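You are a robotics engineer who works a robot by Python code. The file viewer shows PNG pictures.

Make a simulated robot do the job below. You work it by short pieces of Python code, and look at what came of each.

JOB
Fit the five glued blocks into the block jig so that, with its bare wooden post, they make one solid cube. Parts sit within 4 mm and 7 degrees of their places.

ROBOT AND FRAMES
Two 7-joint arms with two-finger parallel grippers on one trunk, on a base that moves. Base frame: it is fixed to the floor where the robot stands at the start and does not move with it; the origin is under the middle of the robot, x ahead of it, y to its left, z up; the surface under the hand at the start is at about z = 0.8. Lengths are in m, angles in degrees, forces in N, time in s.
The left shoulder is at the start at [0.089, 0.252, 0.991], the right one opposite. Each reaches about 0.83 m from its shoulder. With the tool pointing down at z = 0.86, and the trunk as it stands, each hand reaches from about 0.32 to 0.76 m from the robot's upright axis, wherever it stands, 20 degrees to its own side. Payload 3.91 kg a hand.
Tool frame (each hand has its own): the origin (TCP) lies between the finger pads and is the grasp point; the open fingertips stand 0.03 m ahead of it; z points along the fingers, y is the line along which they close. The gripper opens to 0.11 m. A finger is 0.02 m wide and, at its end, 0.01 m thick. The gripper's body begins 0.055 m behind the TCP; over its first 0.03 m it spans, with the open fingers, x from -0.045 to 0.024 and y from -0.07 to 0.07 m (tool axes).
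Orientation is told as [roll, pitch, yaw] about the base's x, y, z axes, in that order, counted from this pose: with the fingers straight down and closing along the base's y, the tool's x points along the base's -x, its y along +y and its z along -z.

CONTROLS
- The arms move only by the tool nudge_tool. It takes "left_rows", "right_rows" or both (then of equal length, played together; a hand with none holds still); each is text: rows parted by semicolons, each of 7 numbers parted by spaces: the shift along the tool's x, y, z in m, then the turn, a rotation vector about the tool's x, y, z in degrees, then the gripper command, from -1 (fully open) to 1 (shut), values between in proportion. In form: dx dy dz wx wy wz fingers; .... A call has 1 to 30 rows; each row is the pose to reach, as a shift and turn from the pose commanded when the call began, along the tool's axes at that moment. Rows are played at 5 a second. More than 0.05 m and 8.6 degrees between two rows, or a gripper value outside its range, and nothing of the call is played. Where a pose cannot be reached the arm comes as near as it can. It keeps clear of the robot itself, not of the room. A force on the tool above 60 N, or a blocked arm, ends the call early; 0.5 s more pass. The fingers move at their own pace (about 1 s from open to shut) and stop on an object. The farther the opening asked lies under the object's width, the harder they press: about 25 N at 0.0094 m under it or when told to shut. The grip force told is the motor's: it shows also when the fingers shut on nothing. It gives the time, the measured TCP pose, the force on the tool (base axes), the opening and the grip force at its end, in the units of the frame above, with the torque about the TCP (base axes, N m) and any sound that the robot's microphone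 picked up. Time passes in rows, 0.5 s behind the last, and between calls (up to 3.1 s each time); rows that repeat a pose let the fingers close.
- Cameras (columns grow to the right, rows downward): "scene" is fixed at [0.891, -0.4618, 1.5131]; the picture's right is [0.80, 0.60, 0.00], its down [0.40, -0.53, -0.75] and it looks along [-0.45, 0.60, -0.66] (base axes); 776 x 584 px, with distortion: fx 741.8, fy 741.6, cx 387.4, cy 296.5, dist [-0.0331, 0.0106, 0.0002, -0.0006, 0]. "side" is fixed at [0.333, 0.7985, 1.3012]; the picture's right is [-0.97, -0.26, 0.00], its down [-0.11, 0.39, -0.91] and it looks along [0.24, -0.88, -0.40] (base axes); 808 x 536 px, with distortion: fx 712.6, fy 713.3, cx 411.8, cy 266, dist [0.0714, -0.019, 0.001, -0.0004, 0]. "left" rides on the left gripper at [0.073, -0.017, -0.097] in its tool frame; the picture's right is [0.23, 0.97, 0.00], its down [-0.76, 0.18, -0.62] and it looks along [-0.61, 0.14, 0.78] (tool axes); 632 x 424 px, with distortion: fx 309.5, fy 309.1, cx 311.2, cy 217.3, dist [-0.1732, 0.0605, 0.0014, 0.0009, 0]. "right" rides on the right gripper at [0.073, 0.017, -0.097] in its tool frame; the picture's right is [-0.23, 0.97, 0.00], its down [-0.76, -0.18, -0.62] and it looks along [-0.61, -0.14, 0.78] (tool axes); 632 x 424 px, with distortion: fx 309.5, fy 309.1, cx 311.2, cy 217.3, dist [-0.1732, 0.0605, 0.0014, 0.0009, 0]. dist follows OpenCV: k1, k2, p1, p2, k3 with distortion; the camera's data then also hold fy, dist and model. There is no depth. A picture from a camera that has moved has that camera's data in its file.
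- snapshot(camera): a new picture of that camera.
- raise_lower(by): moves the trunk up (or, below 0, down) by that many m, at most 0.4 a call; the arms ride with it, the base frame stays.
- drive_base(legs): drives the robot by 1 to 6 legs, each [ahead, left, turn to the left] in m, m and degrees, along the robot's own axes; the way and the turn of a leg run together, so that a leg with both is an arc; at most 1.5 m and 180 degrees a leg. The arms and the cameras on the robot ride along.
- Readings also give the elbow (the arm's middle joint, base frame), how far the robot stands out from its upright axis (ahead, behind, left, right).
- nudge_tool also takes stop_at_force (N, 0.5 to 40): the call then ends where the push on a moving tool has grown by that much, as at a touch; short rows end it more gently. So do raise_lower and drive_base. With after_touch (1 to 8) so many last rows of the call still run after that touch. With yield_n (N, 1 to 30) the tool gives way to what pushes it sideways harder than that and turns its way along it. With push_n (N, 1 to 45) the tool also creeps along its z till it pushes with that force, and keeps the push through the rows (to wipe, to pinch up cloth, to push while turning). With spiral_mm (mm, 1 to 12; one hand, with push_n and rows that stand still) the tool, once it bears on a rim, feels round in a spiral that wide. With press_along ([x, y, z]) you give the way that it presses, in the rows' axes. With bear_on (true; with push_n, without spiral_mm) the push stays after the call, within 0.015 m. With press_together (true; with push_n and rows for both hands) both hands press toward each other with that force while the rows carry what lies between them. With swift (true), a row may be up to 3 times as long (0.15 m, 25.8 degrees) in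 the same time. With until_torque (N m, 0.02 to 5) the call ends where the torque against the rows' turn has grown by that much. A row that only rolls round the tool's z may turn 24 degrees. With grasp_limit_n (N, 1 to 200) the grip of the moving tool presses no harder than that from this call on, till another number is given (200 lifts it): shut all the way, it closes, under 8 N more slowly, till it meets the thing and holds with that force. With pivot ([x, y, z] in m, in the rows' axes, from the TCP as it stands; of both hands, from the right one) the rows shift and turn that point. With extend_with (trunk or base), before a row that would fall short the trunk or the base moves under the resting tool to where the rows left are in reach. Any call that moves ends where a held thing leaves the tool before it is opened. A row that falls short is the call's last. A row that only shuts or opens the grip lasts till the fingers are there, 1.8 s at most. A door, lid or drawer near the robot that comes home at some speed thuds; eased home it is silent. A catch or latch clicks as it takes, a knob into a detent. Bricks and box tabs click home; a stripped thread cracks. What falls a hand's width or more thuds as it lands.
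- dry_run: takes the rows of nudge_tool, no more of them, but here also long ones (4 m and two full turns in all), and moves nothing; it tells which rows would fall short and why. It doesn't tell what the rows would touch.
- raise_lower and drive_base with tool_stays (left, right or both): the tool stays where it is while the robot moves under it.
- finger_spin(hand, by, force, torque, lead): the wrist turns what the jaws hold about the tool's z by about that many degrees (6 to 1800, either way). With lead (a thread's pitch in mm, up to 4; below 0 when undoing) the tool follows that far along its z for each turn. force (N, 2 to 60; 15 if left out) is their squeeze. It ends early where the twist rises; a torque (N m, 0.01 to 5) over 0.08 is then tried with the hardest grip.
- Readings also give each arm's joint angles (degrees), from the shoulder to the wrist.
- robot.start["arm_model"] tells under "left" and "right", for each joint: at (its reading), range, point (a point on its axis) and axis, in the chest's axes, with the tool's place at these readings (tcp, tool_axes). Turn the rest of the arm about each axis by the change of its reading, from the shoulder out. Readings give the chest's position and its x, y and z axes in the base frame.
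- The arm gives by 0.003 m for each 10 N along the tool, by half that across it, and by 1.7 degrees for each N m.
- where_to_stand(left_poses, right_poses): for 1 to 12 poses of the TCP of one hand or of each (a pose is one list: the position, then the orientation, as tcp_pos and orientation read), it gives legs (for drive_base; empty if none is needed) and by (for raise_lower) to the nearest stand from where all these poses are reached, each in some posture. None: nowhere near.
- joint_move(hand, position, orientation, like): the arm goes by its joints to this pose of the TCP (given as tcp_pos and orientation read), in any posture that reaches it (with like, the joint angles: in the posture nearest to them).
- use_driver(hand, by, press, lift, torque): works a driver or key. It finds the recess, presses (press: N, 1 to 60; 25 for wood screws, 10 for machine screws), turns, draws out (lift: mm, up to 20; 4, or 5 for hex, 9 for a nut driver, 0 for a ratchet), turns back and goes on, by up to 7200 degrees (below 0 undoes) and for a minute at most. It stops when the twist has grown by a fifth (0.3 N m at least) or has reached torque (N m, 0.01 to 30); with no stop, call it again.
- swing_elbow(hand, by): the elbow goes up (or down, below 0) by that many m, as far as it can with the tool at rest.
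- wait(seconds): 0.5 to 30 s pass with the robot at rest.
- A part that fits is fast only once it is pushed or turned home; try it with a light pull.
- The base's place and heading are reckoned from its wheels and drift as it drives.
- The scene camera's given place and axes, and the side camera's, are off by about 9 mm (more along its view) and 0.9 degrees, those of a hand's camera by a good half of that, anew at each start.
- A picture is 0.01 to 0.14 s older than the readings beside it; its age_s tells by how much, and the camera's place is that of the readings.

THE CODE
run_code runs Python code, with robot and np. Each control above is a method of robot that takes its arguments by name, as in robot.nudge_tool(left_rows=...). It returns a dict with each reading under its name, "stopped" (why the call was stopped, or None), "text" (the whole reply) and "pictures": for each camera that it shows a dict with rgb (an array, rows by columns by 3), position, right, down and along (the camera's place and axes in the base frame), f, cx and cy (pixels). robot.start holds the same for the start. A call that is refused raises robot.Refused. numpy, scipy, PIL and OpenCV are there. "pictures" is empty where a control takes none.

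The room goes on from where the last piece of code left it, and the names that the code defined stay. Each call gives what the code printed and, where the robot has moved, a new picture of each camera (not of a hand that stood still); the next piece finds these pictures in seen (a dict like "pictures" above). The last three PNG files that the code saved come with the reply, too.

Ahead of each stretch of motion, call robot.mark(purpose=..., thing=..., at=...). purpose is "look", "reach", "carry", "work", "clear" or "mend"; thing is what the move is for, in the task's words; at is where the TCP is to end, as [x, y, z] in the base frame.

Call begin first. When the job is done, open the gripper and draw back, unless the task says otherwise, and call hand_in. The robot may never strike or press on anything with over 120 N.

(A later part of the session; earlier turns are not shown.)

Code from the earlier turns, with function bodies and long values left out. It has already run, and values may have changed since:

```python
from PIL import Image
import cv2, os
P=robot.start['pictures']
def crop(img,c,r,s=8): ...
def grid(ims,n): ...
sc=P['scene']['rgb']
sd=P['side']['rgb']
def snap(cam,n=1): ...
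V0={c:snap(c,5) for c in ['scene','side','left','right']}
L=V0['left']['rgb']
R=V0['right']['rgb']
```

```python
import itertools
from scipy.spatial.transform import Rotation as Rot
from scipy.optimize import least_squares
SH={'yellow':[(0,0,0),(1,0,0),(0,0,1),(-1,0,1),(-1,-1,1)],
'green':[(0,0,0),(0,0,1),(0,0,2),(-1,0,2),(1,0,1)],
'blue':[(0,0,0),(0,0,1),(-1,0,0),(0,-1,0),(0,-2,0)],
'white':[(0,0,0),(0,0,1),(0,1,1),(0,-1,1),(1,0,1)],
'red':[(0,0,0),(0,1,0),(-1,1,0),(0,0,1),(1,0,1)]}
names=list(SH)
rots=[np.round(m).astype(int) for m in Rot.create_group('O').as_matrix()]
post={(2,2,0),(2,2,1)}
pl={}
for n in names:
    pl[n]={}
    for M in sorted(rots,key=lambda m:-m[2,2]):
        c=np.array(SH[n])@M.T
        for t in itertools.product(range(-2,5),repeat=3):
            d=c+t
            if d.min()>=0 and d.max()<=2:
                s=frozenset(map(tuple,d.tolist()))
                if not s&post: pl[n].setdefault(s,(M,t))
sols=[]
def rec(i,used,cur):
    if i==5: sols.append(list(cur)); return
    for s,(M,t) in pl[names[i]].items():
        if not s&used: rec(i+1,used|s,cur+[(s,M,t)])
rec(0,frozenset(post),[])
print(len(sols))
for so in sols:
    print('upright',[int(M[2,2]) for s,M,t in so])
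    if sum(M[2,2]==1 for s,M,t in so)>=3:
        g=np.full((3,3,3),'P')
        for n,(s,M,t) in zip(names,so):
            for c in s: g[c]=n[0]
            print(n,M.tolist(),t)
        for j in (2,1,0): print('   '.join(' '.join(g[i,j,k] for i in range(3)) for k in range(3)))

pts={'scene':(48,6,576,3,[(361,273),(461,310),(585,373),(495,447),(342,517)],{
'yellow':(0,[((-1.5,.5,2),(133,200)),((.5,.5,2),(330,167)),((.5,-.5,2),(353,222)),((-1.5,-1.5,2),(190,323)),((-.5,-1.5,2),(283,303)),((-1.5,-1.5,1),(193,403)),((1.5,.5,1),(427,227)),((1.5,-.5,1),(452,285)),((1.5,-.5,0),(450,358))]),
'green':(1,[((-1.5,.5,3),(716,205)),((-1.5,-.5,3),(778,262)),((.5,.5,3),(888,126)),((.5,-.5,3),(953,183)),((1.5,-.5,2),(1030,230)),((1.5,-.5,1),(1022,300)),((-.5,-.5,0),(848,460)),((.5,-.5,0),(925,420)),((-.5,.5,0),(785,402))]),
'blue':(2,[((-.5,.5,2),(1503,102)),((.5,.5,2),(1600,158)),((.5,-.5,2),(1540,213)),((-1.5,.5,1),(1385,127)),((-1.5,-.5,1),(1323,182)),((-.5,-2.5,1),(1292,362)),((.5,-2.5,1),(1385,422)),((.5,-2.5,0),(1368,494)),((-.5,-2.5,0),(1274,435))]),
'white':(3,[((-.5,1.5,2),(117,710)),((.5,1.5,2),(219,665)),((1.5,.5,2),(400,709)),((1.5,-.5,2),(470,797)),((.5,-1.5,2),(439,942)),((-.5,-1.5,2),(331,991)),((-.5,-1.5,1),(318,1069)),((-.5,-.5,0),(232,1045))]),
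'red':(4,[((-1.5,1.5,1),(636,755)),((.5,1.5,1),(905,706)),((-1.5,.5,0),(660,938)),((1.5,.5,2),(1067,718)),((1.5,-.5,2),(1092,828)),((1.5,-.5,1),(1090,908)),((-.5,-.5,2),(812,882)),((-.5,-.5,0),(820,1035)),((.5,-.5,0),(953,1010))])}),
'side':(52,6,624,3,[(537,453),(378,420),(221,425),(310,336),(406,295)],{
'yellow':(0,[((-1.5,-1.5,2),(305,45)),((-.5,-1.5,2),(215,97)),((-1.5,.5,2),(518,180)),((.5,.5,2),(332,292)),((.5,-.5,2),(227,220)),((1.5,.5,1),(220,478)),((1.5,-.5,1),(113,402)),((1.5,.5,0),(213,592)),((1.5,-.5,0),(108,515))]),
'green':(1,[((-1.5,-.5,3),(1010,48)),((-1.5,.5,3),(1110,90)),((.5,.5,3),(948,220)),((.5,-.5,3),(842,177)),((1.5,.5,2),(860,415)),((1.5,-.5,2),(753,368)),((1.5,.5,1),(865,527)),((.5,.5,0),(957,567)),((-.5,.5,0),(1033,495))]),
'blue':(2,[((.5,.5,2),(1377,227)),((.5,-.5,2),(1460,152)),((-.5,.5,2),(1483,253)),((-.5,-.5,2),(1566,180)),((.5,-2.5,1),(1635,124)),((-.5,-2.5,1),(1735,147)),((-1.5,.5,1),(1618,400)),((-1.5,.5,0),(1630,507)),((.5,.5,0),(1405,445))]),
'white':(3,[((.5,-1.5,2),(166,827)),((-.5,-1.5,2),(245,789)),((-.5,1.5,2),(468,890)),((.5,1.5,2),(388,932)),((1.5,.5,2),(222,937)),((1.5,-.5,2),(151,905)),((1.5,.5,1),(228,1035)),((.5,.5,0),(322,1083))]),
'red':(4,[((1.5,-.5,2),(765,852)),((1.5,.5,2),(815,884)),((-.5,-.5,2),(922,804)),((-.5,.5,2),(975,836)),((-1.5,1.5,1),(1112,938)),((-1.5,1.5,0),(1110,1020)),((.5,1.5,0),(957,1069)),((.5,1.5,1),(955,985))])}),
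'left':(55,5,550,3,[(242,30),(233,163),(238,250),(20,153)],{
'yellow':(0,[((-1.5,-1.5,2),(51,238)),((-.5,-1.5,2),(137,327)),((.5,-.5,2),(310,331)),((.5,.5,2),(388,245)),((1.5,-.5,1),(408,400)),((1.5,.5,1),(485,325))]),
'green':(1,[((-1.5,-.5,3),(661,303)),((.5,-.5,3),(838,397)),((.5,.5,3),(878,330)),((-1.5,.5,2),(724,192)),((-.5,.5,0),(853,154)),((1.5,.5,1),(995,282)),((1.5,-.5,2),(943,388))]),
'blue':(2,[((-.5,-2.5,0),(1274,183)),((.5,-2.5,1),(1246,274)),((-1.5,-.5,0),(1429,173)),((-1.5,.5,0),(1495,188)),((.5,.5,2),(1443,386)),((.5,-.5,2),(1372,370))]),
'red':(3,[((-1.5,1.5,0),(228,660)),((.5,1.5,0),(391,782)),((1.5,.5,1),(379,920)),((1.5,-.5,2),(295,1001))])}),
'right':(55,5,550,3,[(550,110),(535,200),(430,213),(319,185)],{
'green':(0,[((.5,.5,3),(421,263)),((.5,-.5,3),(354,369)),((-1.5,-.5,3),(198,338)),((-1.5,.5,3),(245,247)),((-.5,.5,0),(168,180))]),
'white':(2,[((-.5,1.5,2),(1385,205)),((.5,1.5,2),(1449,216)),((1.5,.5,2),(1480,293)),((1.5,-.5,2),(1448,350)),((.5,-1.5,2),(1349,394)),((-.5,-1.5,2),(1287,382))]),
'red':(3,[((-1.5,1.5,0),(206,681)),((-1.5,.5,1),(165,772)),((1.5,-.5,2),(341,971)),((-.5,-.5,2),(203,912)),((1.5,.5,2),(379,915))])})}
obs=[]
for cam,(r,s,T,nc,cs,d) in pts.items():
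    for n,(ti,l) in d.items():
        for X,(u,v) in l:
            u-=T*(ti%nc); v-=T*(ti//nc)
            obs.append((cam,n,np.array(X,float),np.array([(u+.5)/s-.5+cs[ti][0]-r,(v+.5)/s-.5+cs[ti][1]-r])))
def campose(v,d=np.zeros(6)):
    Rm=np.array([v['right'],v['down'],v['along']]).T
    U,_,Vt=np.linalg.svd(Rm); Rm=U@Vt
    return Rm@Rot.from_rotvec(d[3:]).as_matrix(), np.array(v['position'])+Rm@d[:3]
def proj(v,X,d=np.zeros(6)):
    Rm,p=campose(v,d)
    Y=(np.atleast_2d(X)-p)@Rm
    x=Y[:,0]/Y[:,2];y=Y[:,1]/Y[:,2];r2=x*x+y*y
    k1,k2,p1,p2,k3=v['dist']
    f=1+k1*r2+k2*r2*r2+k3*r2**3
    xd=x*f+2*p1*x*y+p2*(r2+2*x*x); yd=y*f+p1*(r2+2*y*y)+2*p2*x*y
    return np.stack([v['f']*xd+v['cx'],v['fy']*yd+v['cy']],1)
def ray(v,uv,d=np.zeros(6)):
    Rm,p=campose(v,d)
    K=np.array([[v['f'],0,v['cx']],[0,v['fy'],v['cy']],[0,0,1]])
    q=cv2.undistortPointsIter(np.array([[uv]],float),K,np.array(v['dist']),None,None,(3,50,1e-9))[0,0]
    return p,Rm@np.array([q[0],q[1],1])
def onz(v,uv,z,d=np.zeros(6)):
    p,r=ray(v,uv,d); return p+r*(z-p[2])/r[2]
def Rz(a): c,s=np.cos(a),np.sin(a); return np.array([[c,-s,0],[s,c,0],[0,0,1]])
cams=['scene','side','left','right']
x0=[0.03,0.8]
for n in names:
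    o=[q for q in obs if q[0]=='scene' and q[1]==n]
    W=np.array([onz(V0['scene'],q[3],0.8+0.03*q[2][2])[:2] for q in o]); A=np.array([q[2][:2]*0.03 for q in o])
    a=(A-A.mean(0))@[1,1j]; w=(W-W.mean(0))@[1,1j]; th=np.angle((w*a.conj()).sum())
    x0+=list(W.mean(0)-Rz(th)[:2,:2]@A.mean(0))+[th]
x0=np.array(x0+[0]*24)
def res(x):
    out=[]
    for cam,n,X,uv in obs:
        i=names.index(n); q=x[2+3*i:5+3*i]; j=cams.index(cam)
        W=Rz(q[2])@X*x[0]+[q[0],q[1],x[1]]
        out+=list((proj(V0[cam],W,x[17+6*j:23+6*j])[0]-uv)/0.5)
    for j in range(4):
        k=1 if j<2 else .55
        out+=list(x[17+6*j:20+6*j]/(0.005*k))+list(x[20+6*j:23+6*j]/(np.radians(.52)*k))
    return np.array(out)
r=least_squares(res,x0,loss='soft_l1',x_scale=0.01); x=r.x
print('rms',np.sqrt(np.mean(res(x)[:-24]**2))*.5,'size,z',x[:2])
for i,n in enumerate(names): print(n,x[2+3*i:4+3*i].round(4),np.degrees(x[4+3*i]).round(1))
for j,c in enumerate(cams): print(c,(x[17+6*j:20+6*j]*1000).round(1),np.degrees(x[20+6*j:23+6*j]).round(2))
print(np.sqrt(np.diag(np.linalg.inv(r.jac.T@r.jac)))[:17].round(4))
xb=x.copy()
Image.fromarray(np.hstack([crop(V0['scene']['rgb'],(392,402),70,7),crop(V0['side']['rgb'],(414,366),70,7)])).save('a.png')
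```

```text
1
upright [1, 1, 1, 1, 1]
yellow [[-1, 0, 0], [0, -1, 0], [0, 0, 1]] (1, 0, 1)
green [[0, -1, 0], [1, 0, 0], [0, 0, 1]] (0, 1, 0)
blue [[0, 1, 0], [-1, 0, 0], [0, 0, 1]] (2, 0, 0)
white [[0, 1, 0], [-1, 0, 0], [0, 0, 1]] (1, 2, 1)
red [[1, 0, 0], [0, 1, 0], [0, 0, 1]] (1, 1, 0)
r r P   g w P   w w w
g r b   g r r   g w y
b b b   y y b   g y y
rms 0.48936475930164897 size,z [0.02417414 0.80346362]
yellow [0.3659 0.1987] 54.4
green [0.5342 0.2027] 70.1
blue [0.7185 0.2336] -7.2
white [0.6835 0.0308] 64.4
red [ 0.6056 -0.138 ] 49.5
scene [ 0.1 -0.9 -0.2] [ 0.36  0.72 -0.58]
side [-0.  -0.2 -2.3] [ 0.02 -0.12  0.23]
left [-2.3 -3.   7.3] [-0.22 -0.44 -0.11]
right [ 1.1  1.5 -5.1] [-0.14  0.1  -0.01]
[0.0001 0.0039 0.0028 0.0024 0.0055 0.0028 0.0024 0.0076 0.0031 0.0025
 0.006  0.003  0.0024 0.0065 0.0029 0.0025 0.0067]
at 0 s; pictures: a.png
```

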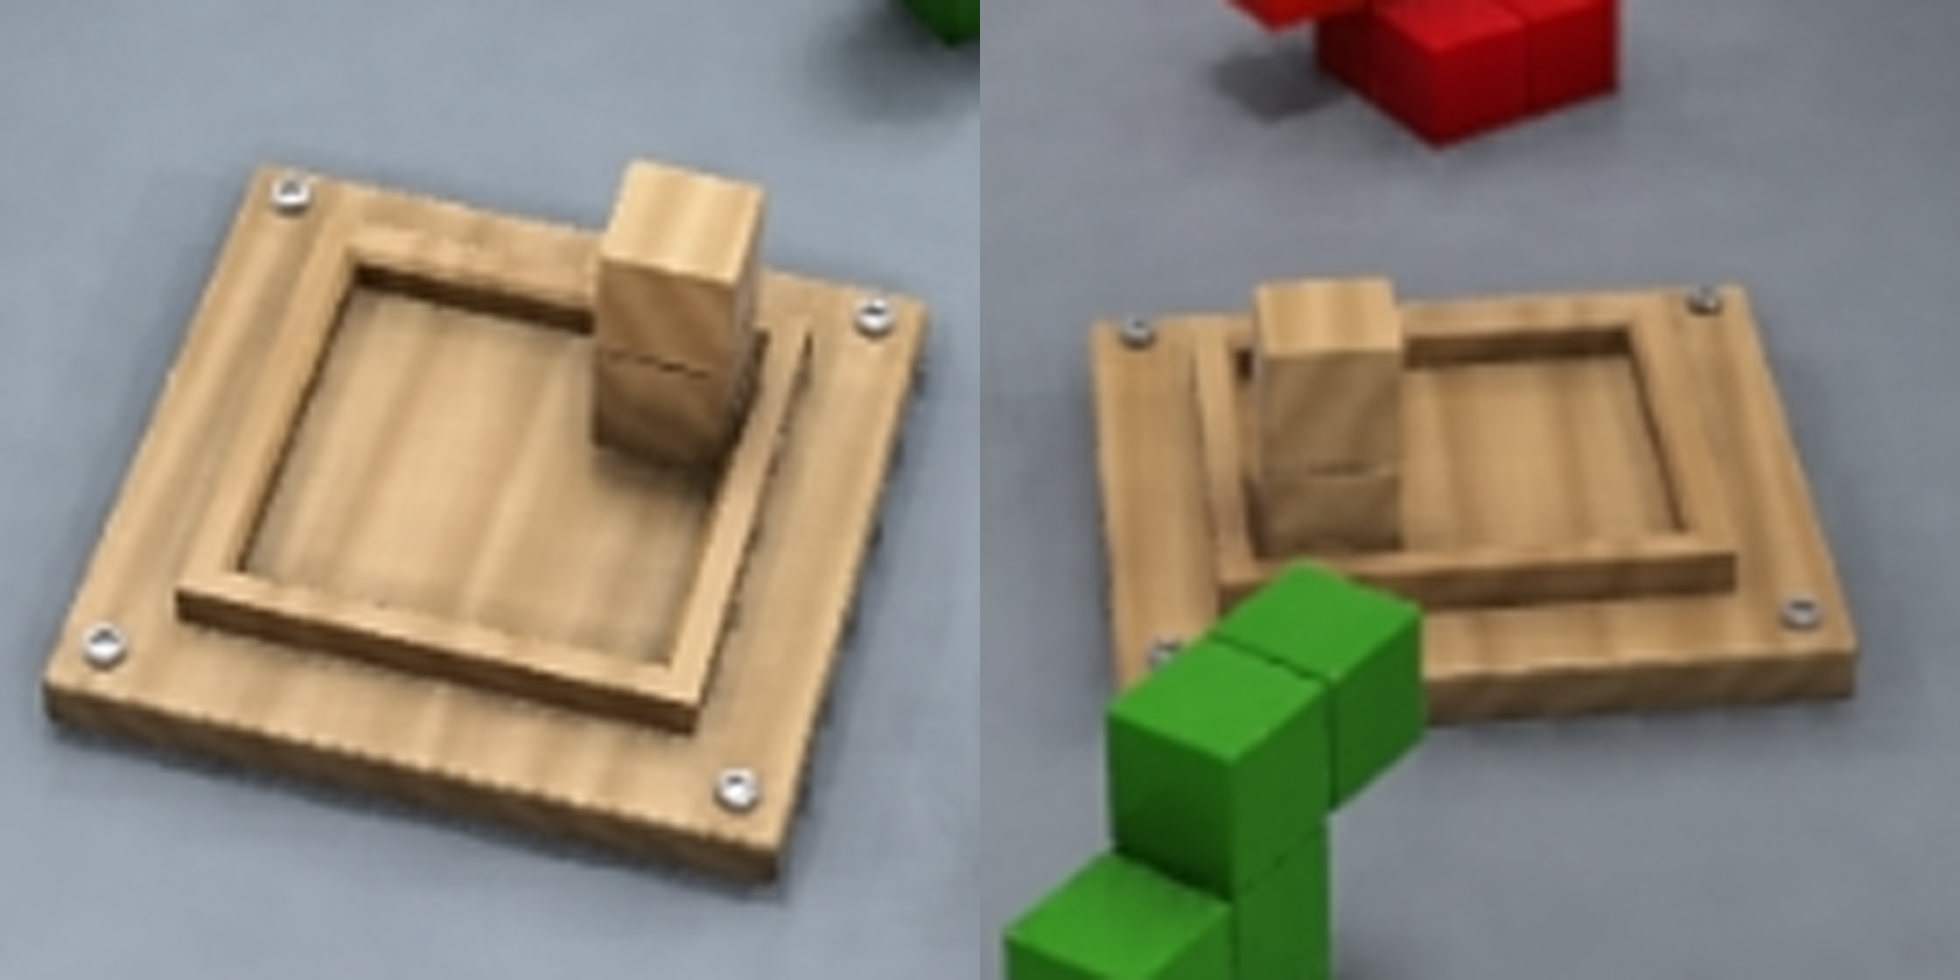

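```python
SOL={n:(M,t) for n,(s,M,t) in zip(names,sols[0])}
PAR={};PRI={}
def addp(k,v,s=None):
    PAR[k]=np.array(v,float); PRI[k]=None if s is None else (np.array(v,float),np.ones(len(v))*np.array(s,float))
addp('dim',[0.025,0.001],[0.002,0.001])   # pitch, shrink
addp('tz',[0.80],[0.01])
addp('jig',[0.55,0.04,0.2])
addp('jd',[0.065,0.01,0.039,0.046,0.008,0.056,0.002],0.01) # a,t,b,c,h,screw pos,screw h
for i,n in enumerate(names): addp(n,xb[2+3*i:5+3*i])
for j,c in enumerate(cams):
    k=1 if j<2 else .55
    addp('cam_'+c,np.zeros(6),[0.005*k,0.005*k,0.007*k]+[np.radians(.52)*k]*3); PAR['cam_'+c]=xb[17+6*j:23+6*j].copy()
def piece_boxes(n,Q):
    p,e=Q['dim']; h=(p-e)/2
    c=np.array(SH[n],float)*p+[0,0,h]
    return np.stack([c-h,c+h],1)
def jig_boxes(Q):
    p,e=Q['dim']; a,t,b,c,h=Q['jd'][:5]; s=(p-e)/2
    return np.array([[[-a,-a,-t],[a,a,0]],[[-c,-c,0],[c,-b,h]],[[-c,b,0],[c,c,h]],[[-c,-b,0],[-b,b,h]],[[b,-b,0],[c,b,h]],
      [[p-s,p-s,0],[p+s,p+s,2*p-e]]])
def jig_T(Q): return Rz(Q['jig'][2]),np.array([Q['jig'][0],Q['jig'][1],Q['tz'][0]+Q['jd'][1]])
def objT(n,state,view,Q):
    if n=='jig': return jig_T(Q)
    if state=='table': return Rz(Q[n][2]),np.array([Q[n][0],Q[n][1],Q['tz'][0]])
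    if state.startswith('hand'):   # pose in tool frame
        q=Q[n+'_'+state]; Rt,pt=view['tool'][HOLD[n]]; d=Q.get('v_'+view['id'])
        return Rt@HR0[n]@Rot.from_rotvec(q[3:]).as_matrix(), pt+Rt@q[:3]
    if state.startswith('jig'):
        q=Q[n+'_'+state]; Rj,pj=jig_T(Q); M,t=SOL[n]; p=Q['dim'][0]
        return Rj@Rot.from_rotvec(q[3:]).as_matrix()@M, pj+Rj@((np.array(t)-[1,1,0])*p+q[:3])
HOLD={};HR0={}
def boxes(n,Q): return jig_boxes(Q) if n=='jig' else piece_boxes(n,Q)
def camd(v,Q):
    d=Q['cam_'+v['cam']]
    return d+Q['v_'+v['id']] if 'v_'+v['id'] in Q else d
VIEWS=[]
def ori2R(o): return Rot.from_euler('xyz',o,degrees=True).as_matrix()@np.diag([-1.,1,-1])
TOOL0={h:(ori2R(robot.start[h+'_orientation']),np.array(robot.start[h+'_tcp_pos'])) for h in('left','right')}
STATE={n:'table' for n in names}; STATE['jig']='fixed'
def addview(v,cam,tool,vid):
    v['cam']=cam; v['id']=vid; v['state']=dict(STATE); v['tool']=tool
    v['img']=cv2.GaussianBlur(v.get('rgbf',v['rgb']).astype(np.float32),(0,0),0.6)
    if cam in('left','right'): addp('v_'+vid,np.zeros(6),[0.0003]*3+[np.radians(0.06)]*3)
    VIEWS.append(v); return v
for c in cams: addview(V0[c],c,TOOL0,c+'0')
def solve(resf,keys,loss='soft_l1',cov=False):
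    sz=[len(PAR[k]) for k in keys]; off=np.cumsum([0]+sz)
    def unp(x):
        Q=dict(PAR)
        for i,k in enumerate(keys): Q[k]=x[off[i]:off[i+1]]
        return Q
    def f(x):
        Q=unp(x); r=resf(Q)
        r=np.sign(r)*np.sqrt(np.log1p(r*r)) if loss=='cauchy' else np.sign(r)*np.sqrt(2*(np.sqrt(1+r*r)-1))
        return np.concatenate([r*WGT]+[(Q[k]-PRI[k][0])/PRI[k][1] for k in keys if PRI[k] is not None])
    r=least_squares(f,np.concatenate([PAR[k] for k in keys]),x_scale=0.01,max_nfev=15,method='trf',diff_step=None)
    PAR.update({k:v.copy() for k,v in unp(r.x).items()})
    sd=np.sqrt(np.diag(np.linalg.pinv(r.jac.T@r.jac)))
    return {k:sd[off[i]:off[i+1]] for i,k in enumerate(keys)}
WGT=1.0
def jp(kind,sx,sy,Q):
    p,e=Q['dim']; a,t,b,c,h,s,sh=Q['jd']; hh=(p-e)/2
    return {'pt':(sx*a,sy*a,0),'pb':(sx*a,sy*a,-t),'ro':(sx*c,sy*c,h),'rb':(sx*c,sy*c,0),'ri':(sx*b,sy*b,h),'post':(p+sx*hh,p+sy*hh,2*p-e),'postb':(p+sx*hh,p+sy*hh,0),'s':(sx*s,sy*s,sh)}[kind]
J={'scene':((392,402),70,7,(0,0),[('pt',-1,1,258,165),('pt',1,1,930,303),('pt',1,-1,778,850),('pt',-1,-1,44,682),('pb',1,-1,773,884),('pb',-1,-1,50,718),('ro',-1,-1,177,588),('ro',1,-1,698,703),('rb',-1,-1,180,617),('rb',1,-1,695,735),('ri',-1,-1,238,571),('ri',1,-1,668,665),('ri',-1,1,358,262),('ri',1,1,770,332),('post',-1,1,632,160),('post',1,1,765,187),('post',1,-1,738,283),('post',-1,-1,602,256),('postb',-1,-1,593,442),('s',-1,1,289,192),('s',1,1,874,315),('s',1,-1,737,788),('s',-1,-1,103,643)]),
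'side':((414,366),70,7,(980,0),[('pt',1,-1,1090,323),('pt',-1,-1,1742,285),('pt',-1,1,1858,648),('pb',-1,1,1853,695),('ri',-1,-1,1630,326),('ri',-1,1,1690,530),('ri',1,-1,1233,350),('ri',1,1,1253,560),('ro',-1,1,1735,552),('rb',-1,1,1735,587),('post',1,-1,1257,285),('post',-1,-1,1390,278),('post',-1,1,1402,348),('post',1,1,1265,355),('s',1,-1,1135,330),('s',-1,-1,1704,299),('s',-1,1,1800,610)]),
'left':((120,130),55,5,(550,550),[('s',-1,-1,581,714),('s',-1,1,932,632),('s',1,-1,780,1058),('ri',-1,-1,660,772),('ri',1,-1,790,1010),('ri',-1,1,895,712)]),
'right':((420,122),55,5,(550,550),[('s',-1,-1,582,805),('s',-1,1,948,591),('s',1,1,1078,912),('s',1,-1,750,1085),('ri',1,-1,782,1026),('ri',-1,1,920,686)])}
def res0(Q):
    out=[]
    for cam,(c,r,s,o,l) in J.items():
        Rj,pj=jig_T(Q); X=np.array([jp(k,sx,sy,Q) for k,sx,sy,u,v in l])@Rj.T+pj
        uv=(np.array([q[3:] for q in l])-o+.5)/s-.5+np.array(c)-r
        out.append((proj(V0[cam],X,camd(V0[cam],Q))-uv).ravel()/.5)
    for cam in cams:
      for n in names:
        o=[q for q in obs if q[0]==cam and q[1]==n]
        if not o: continue
        Ro,po=objT(n,'table',None,Q); X=np.array([q[2] for q in o])*(Q['dim'][0]-Q['dim'][1]/2)@Ro.T+po
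        out.append((proj(V0[cam],X,camd(V0[cam],Q))-np.array([q[3] for q in o])).ravel()/.5)
    return np.concatenate(out)
sd_=solve(res0,list(PAR))
def show(keys,sd=None):
    for k in keys:
        v=PAR[k]; 
        sc_=np.array([1000,1000,57.296]) if len(v)==3 else np.array([1000]*3+[57.296]*3) if len(v)==6 else 1000
        print(k,(v*sc_).round(2).tolist(),'' if sd is None or k not in sd else '+-'+str((sd[k]*sc_).round(2).tolist()))
show(PAR,sd_); print(np.sqrt(np.mean(res0(PAR)**2))*.5)
```

```text
dim [24.76, 1.03] +-[0.21, 0.33]
tz [802.99] +-[3.03]
jig [543.48, 36.1, 21.59] +-[2.2, 2.0, 0.18]
jd [63.93, 11.36, 37.97, 45.34, 7.31, 55.47, 1.83] +-[0.39, 0.26, 0.28, 0.33, 0.37, 0.34, 0.37]
yellow [365.64, 198.62, 54.48] +-[2.04, 2.0, 0.28]
green [534.18, 202.98, 70.22] +-[2.16, 2.01, 0.36]
blue [718.74, 234.3, -7.06] +-[2.71, 2.2, 0.3]
white [684.09, 30.75, 64.47] +-[2.59, 2.1, 0.33]
red [606.41, -138.6, 49.55] +-[2.45, 2.42, 0.33]
cam_scene [0.06, 0.3, -1.9, 0.41, 0.72, -0.68] +-[3.04, 2.97, 4.7, 0.11, 0.14, 0.13]
cam_side [0.78, 0.31, -3.71, 0.05, -0.19, 0.18] +-[2.86, 2.41, 4.13, 0.07, 0.15, 0.09]
cam_left [-2.04, -2.16, 6.31, -0.11, -0.36, -0.21] +-[2.13, 1.98, 2.24, 0.15, 0.15, 0.15]
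cam_right [1.48, 1.36, -6.31, -0.19, 0.01, -0.05] +-[2.18, 2.06, 2.33, 0.18, 0.21, 0.16]
v_left0 [-0.02, -0.03, 0.04, -0.0, -0.02, -0.01] +-[0.3, 0.3, 0.3, 0.06, 0.06, 0.06]
v_right0 [0.02, 0.02, -0.04, -0.01, 0.0, -0.0] +-[0.3, 0.3, 0.3, 0.06, 0.06, 0.06]
0.48631427260954335
at 0 s; pictures: none, as the robot has not moved
```

```python
from scipy.ndimage import map_coordinates
EDG=[]
for ax in range(3):
    o=[a for a in range(3) if a!=ax]
    for s0 in(0,1):
        for s1 in(0,1):
            a=np.zeros(3);a[o[0]]=s0;a[o[1]]=s1;b=a.copy();b[ax]=1;EDG.append((a,b))
def rays(v,uv,d):
    Rm,p=campose(v,d)
    K=np.array([[v['f'],0,v['cx']],[0,v['fy'],v['cy']],[0,0,1]])
    q=cv2.undistortPointsIter(np.asarray(uv,float).reshape(-1,1,2),K,np.array(v['dist']),None,None,(3,30,1e-8))[:,0]
    return p,np.c_[q,np.ones(len(q))]@Rm.T
def scene_boxes(v,Q,grow=True):
    out=[]
    for i,(n,st) in enumerate(v['state'].items()):
        Ro,po=objT(n,st,v,Q); B=boxes(n,Q).copy()
        if n!='jig' and grow:   # close the seams
            cs=SH[n]; e=Q['dim'][1]
            for k,c in enumerate(cs):
                for ax in range(3):
                    c2=list(c);c2[ax]+=1
                    if tuple(c2) in cs: B[k,1,ax]+=abs(e)+1e-4
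        out.append((i,Ro,po,B))
    return out
def cast(p,D,SB):
    best=np.full(len(D),np.inf); fid=np.full(len(D),-1)
    for i,Ro,po,B in SB:
        o=(p-po)@Ro; d=D@Ro; d=np.where(abs(d)<1e-12,1e-12,d)
        for b in B:
            t0=(b[0]-o)/d;t1=(b[1]-o)/d; tn=np.minimum(t0,t1); tf=np.maximum(t0,t1).min(1); ax=tn.argmax(1); t=tn.max(1)
            m=(t<tf)&(t>0)&(t<best); best[m]=t[m]; fid[m]=i*10+ax[m]
    return best,fid
def gripmask(v):
    if 'mask' in v: return v['mask']
    m=np.zeros(v['rgb'].shape[:2],np.uint8)
    hsv=cv2.cvtColor(cv2.GaussianBlur(v['rgb'],(0,0),0.8),cv2.COLOR_RGB2HSV)
    f=((hsv[...,0]>=64)&(hsv[...,0]<=88)&(hsv[...,1]>45)&(hsv[...,1]<150)&(hsv[...,2]<170)).astype(np.uint8)
    f=cv2.morphologyEx(f,cv2.MORPH_OPEN,np.ones((4,4),np.uint8))
    m|=f
    if v['cam'] in('left','right'):
        poly=np.array([(0,424),(0,290),(70,243),(100,250),(105,272),(330,305),(560,322),(632,400),(632,424)]) if v['cam']=='left' else np.array([(632,424),(632,300),(575,232),(545,235),(540,246),(330,280),(105,298),(50,424)])
        cv2.fillPoly(m,[poly.astype(np.int32)],1)
    for poly in v.get('excl',[]): cv2.fillPoly(m,[np.array(poly,np.int32)],1)
    v['mask']=cv2.dilate(m,np.ones((7,7),np.uint8)); return v['mask']
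COLR={'yellow':(15,32,120),'green':(45,66,120),'blue':(100,120,140),'red':(170,8,140),'jig':(8,24,50)}
def colok(n,rgb):
    hsv=cv2.cvtColor(np.clip(rgb,0,255).astype(np.uint8).reshape(-1,1,3),cv2.COLOR_RGB2HSV)[:,0].astype(int)
    if n=='white': return (hsv[:,1]<50)&(hsv[:,2]>70)
    a,b,s=COLR[n]
    return (((hsv[:,0]>=a)&(hsv[:,0]<=b)) if a<b else ((hsv[:,0]>=a)|(hsv[:,0]<=b)))&(hsv[:,1]>s*.75)
def measure(v,Q,rng=3,only=None,step=3.0):
    d=camd(v,Q); Rm,p=campose(v,d); SB=scene_boxes(v,Q); H,W=v['rgb'].shape[:2]; out=[]; mask=gripmask(v); nm=list(v['state'])
    for n,st in v['state'].items():
        if only and n not in only: continue
        if n in v.get('skip',()): continue
        Ro,po=objT(n,st,v,Q); B=boxes(n,Q); bi=[];fr=[];tg=[]
        for k,b in enumerate(B):
            for a0,a1 in EDG:
                E=(b[0]+np.array([a0,a1])*(b[1]-b[0]))@Ro.T+po
                Y=(E-p)@Rm
                if Y[:,2].min()<0.03 or (np.hypot(Y[:,0],Y[:,1])/Y[:,2]).min()>1.5: continue
                uv=proj(v,E,d); Ln=np.linalg.norm(uv[1]-uv[0])
                if Ln<7: continue
                m=int(np.clip((Ln-5)/step,1,12 if n!='jig' else 25)); g=max(2.5/Ln,0.08 if n!='jig' else 0.03)
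                for t in g+(1-2*g)*(np.arange(m)+.5)/m: bi.append(k);fr.append(a0+(a1-a0)*t);tg.append(a1-a0)
        if not bi: continue
        bi=np.array(bi);fr=np.array(fr);tg=np.array(tg)
        X=(B[bi,0]+fr*(B[bi,1]-B[bi,0]))@Ro.T+po
        uv=proj(v,X,d); T=proj(v,X+1e-4*tg@Ro.T,d)-uv; T/=np.linalg.norm(T,axis=1)[:,None]; N=np.c_[-T[:,1],T[:,0]]
        ok=(uv[:,0]>6)&(uv[:,0]<W-7)&(uv[:,1]>6)&(uv[:,1]<H-7)
        bi,fr,X,uv,T,N=[a[ok] for a in(bi,fr,X,uv,T,N)]
        if not len(bi): continue
        ok=mask[uv[:,1].round().astype(int),uv[:,0].round().astype(int)]==0
        D=X-p; t,_=cast(p,D,scene_boxes(v,Q,False)); ok&=(1-t)*np.linalg.norm(D,axis=1)<0.0004
        ids={}
        for o in(-3,-.5,.5,3):
            _,DD=rays(v,uv+N*o,d); ids[o]=cast(p,DD,SB)[1]
        ok&=(ids[-3]==ids[-.5])&(ids[3]==ids[.5])&(ids[3]!=ids[-3])
        def samp(P_): return np.stack([map_coordinates(v['img'][...,c],[P_[...,1],P_[...,0]],order=1,mode='nearest') for c in range(3)],-1)
        s=np.arange(-rng-1,rng+1.01,0.25)
        prof=np.mean([samp(uv[:,None]+N[:,None]*s[None,:,None]+T[:,None]*w) for w in(-1.5,-.5,.5,1.5)],0)
        g=np.linalg.norm(prof[:,4:]-prof[:,:-4],axis=2); sg=s[2:-2]
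        k=(g*np.exp(-.5*(sg/(rng*1.2))**2)).argmax(1); off=np.zeros(len(k)); 
        for i in range(len(k)):
            kk=k[i]
            while 0<kk<len(sg)-1 and max(g[i,kk-1],g[i,kk+1])>g[i,kk]: kk+=1 if g[i,kk+1]>g[i,kk-1] else -1
            if kk<2 or kk>len(sg)-3 or g[i,kk]<7: ok[i]=False; continue
            lo=max(kk-4,0);hi=min(kk+5,len(sg)); w=np.maximum(g[i,lo:hi]-0.7*g[i,kk],0); off[i]=(w*sg[lo:hi]).sum()/w.sum()
        q=uv+N*off[:,None]
        for o in(-3,3):
            col=samp(q+N*o*0.85)
            for j,n2 in enumerate(nm):
                m=(ids[o]//10==j)&(ids[o]>=0)
                if m.any(): ok[m]&=colok(n2,col[m])
        if ok.sum()>=4: out.append((v,n,st,bi[ok],fr[ok],q[ok],N[ok]))
    return out
def eres(MS,Q,sig=0.35):
    out=[]
    for v,n,st,bi,fr,q,N in MS:
        Ro,po=objT(n,st,v,Q); B=boxes(n,Q)
        X=(B[bi,0]+fr*(B[bi,1]-B[bi,0]))@Ro.T+po
        out.append(((proj(v,X,camd(v,Q))-q)*N).sum(1)/sig)
    return np.concatenate(out)
def fit(views,keys,rngs=(3,2),only=None):
    global MS,WGT
    WGT=0.6
    for rng in rngs:
        MS=sum([measure(v,PAR,rng,only) for v in views],[])
        sd=solve(lambda Q:eres(MS,Q),keys,'cauchy')
    r=eres(MS,PAR,1); print('n',len(r),'med abs px',np.median(abs(r)).round(3),'rms',np.sqrt(np.mean(r*r)).round(3))
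    return sd
def overlay(v,s=3,box=None,ms=True,only=None):
    d=camd(v,PAR); Rm,p=campose(v,d); H,W=v['rgb'].shape[:2]
    x0,y0,x1,y1=box or (0,0,W,H)
    im=cv2.resize(np.ascontiguousarray(v['rgb'][y0:y1,x0:x1]),None,fx=s,fy=s,interpolation=cv2.INTER_CUBIC); SB=scene_boxes(v,PAR,False)
    for n,st in v['state'].items():
        if only and n not in only: continue
        Ro,po=objT(n,st,v,PAR); B=boxes(n,PAR); t=np.linspace(0,1,60 if n=='jig' else 16)[:,None]
        X=np.concatenate([b[0]+(a0+(a1-a0)*t)*(b[1]-b[0]) for b in B for a0,a1 in EDG])@Ro.T+po
        Y=(X-p)@Rm; X=X[(Y[:,2]>0.02)&(np.hypot(Y[:,0],Y[:,1])<1.6*Y[:,2])]
        if not len(X): continue
        tt,_=cast(p,X-p,SB); X=X[(1-tt)*np.linalg.norm(X-p,axis=1)<4e-4]
        if not len(X): continue
        for u in (proj(v,X,d)-[x0,y0]+.5)*s-.5: cv2.circle(im,(int(round(u[0])),int(round(u[1]))),1,(255,0,255),-1)
    if ms:
        for m in MS:
            if m[0] is v:
                for u in (m[5]-[x0,y0]+.5)*s-.5: cv2.circle(im,(int(round(u[0])),int(round(u[1]))),1,(0,255,255),-1)
    return im
import time; t0=time.time()
sd_=fit(VIEWS,list(PAR)); show(PAR,sd_); print(time.time()-t0)
Image.fromarray(overlay(V0['scene'],5,(290,240,630,560))).save('a.png')
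Image.fromarray(overlay(V0['side'],4,(180,260,590,510))).save('b.png')
Image.fromarray(np.hstack([overlay(V0['left'],3,(0,0,300,290)),overlay(V0['right'],3,(290,0,590,290))])).save('c.png')
```

```text
n 1554 med abs px 0.148 rms 0.36
dim [24.84, 0.99] +-[0.14, 0.08]
tz [802.04] +-[2.92]
jig [543.87, 36.36, 21.55] +-[2.13, 1.9, 0.17]
jd [64.23, 11.09, 38.3, 45.2, 8.27, 56.0, 2.0] +-[0.34, 0.14, 0.26, 0.28, 0.21, 10.0, 10.0]
yellow [365.99, 198.81, 54.39] +-[1.97, 1.91, 0.25]
green [534.68, 203.36, 70.47] +-[2.11, 1.95, 0.26]
blue [719.61, 234.68, -7.15] +-[2.64, 2.15, 0.26]
white [684.54, 30.9, 64.08] +-[2.51, 2.02, 0.3]
red [606.86, -138.39, 49.27] +-[2.36, 2.3, 0.28]
cam_scene [1.93, -0.25, -1.68, 0.36, 0.66, -0.59] +-[2.89, 2.71, 4.53, 0.08, 0.13, 0.11]
cam_side [0.39, -0.61, -4.17, -0.04, -0.18, 0.19] +-[2.77, 2.25, 4.08, 0.04, 0.14, 0.07]
cam_left [-2.35, -1.71, 5.8, -0.15, -0.27, -0.09] +-[2.06, 1.85, 2.19, 0.11, 0.13, 0.13]
cam_right [1.14, 0.33, -5.96, -0.26, 0.1, 0.01] +-[2.08, 1.91, 2.25, 0.13, 0.15, 0.14]
v_left0 [-0.03, -0.02, 0.04, -0.01, -0.01, -0.0] +-[0.3, 0.3, 0.3, 0.06, 0.06, 0.06]
v_right0 [0.01, 0.0, -0.04, -0.01, 0.0, 0.0] +-[0.3, 0.3, 0.3, 0.06, 0.06, 0.06]
9.177842617034912
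at 0 s; pictures: a.png, b.png, c.png
```

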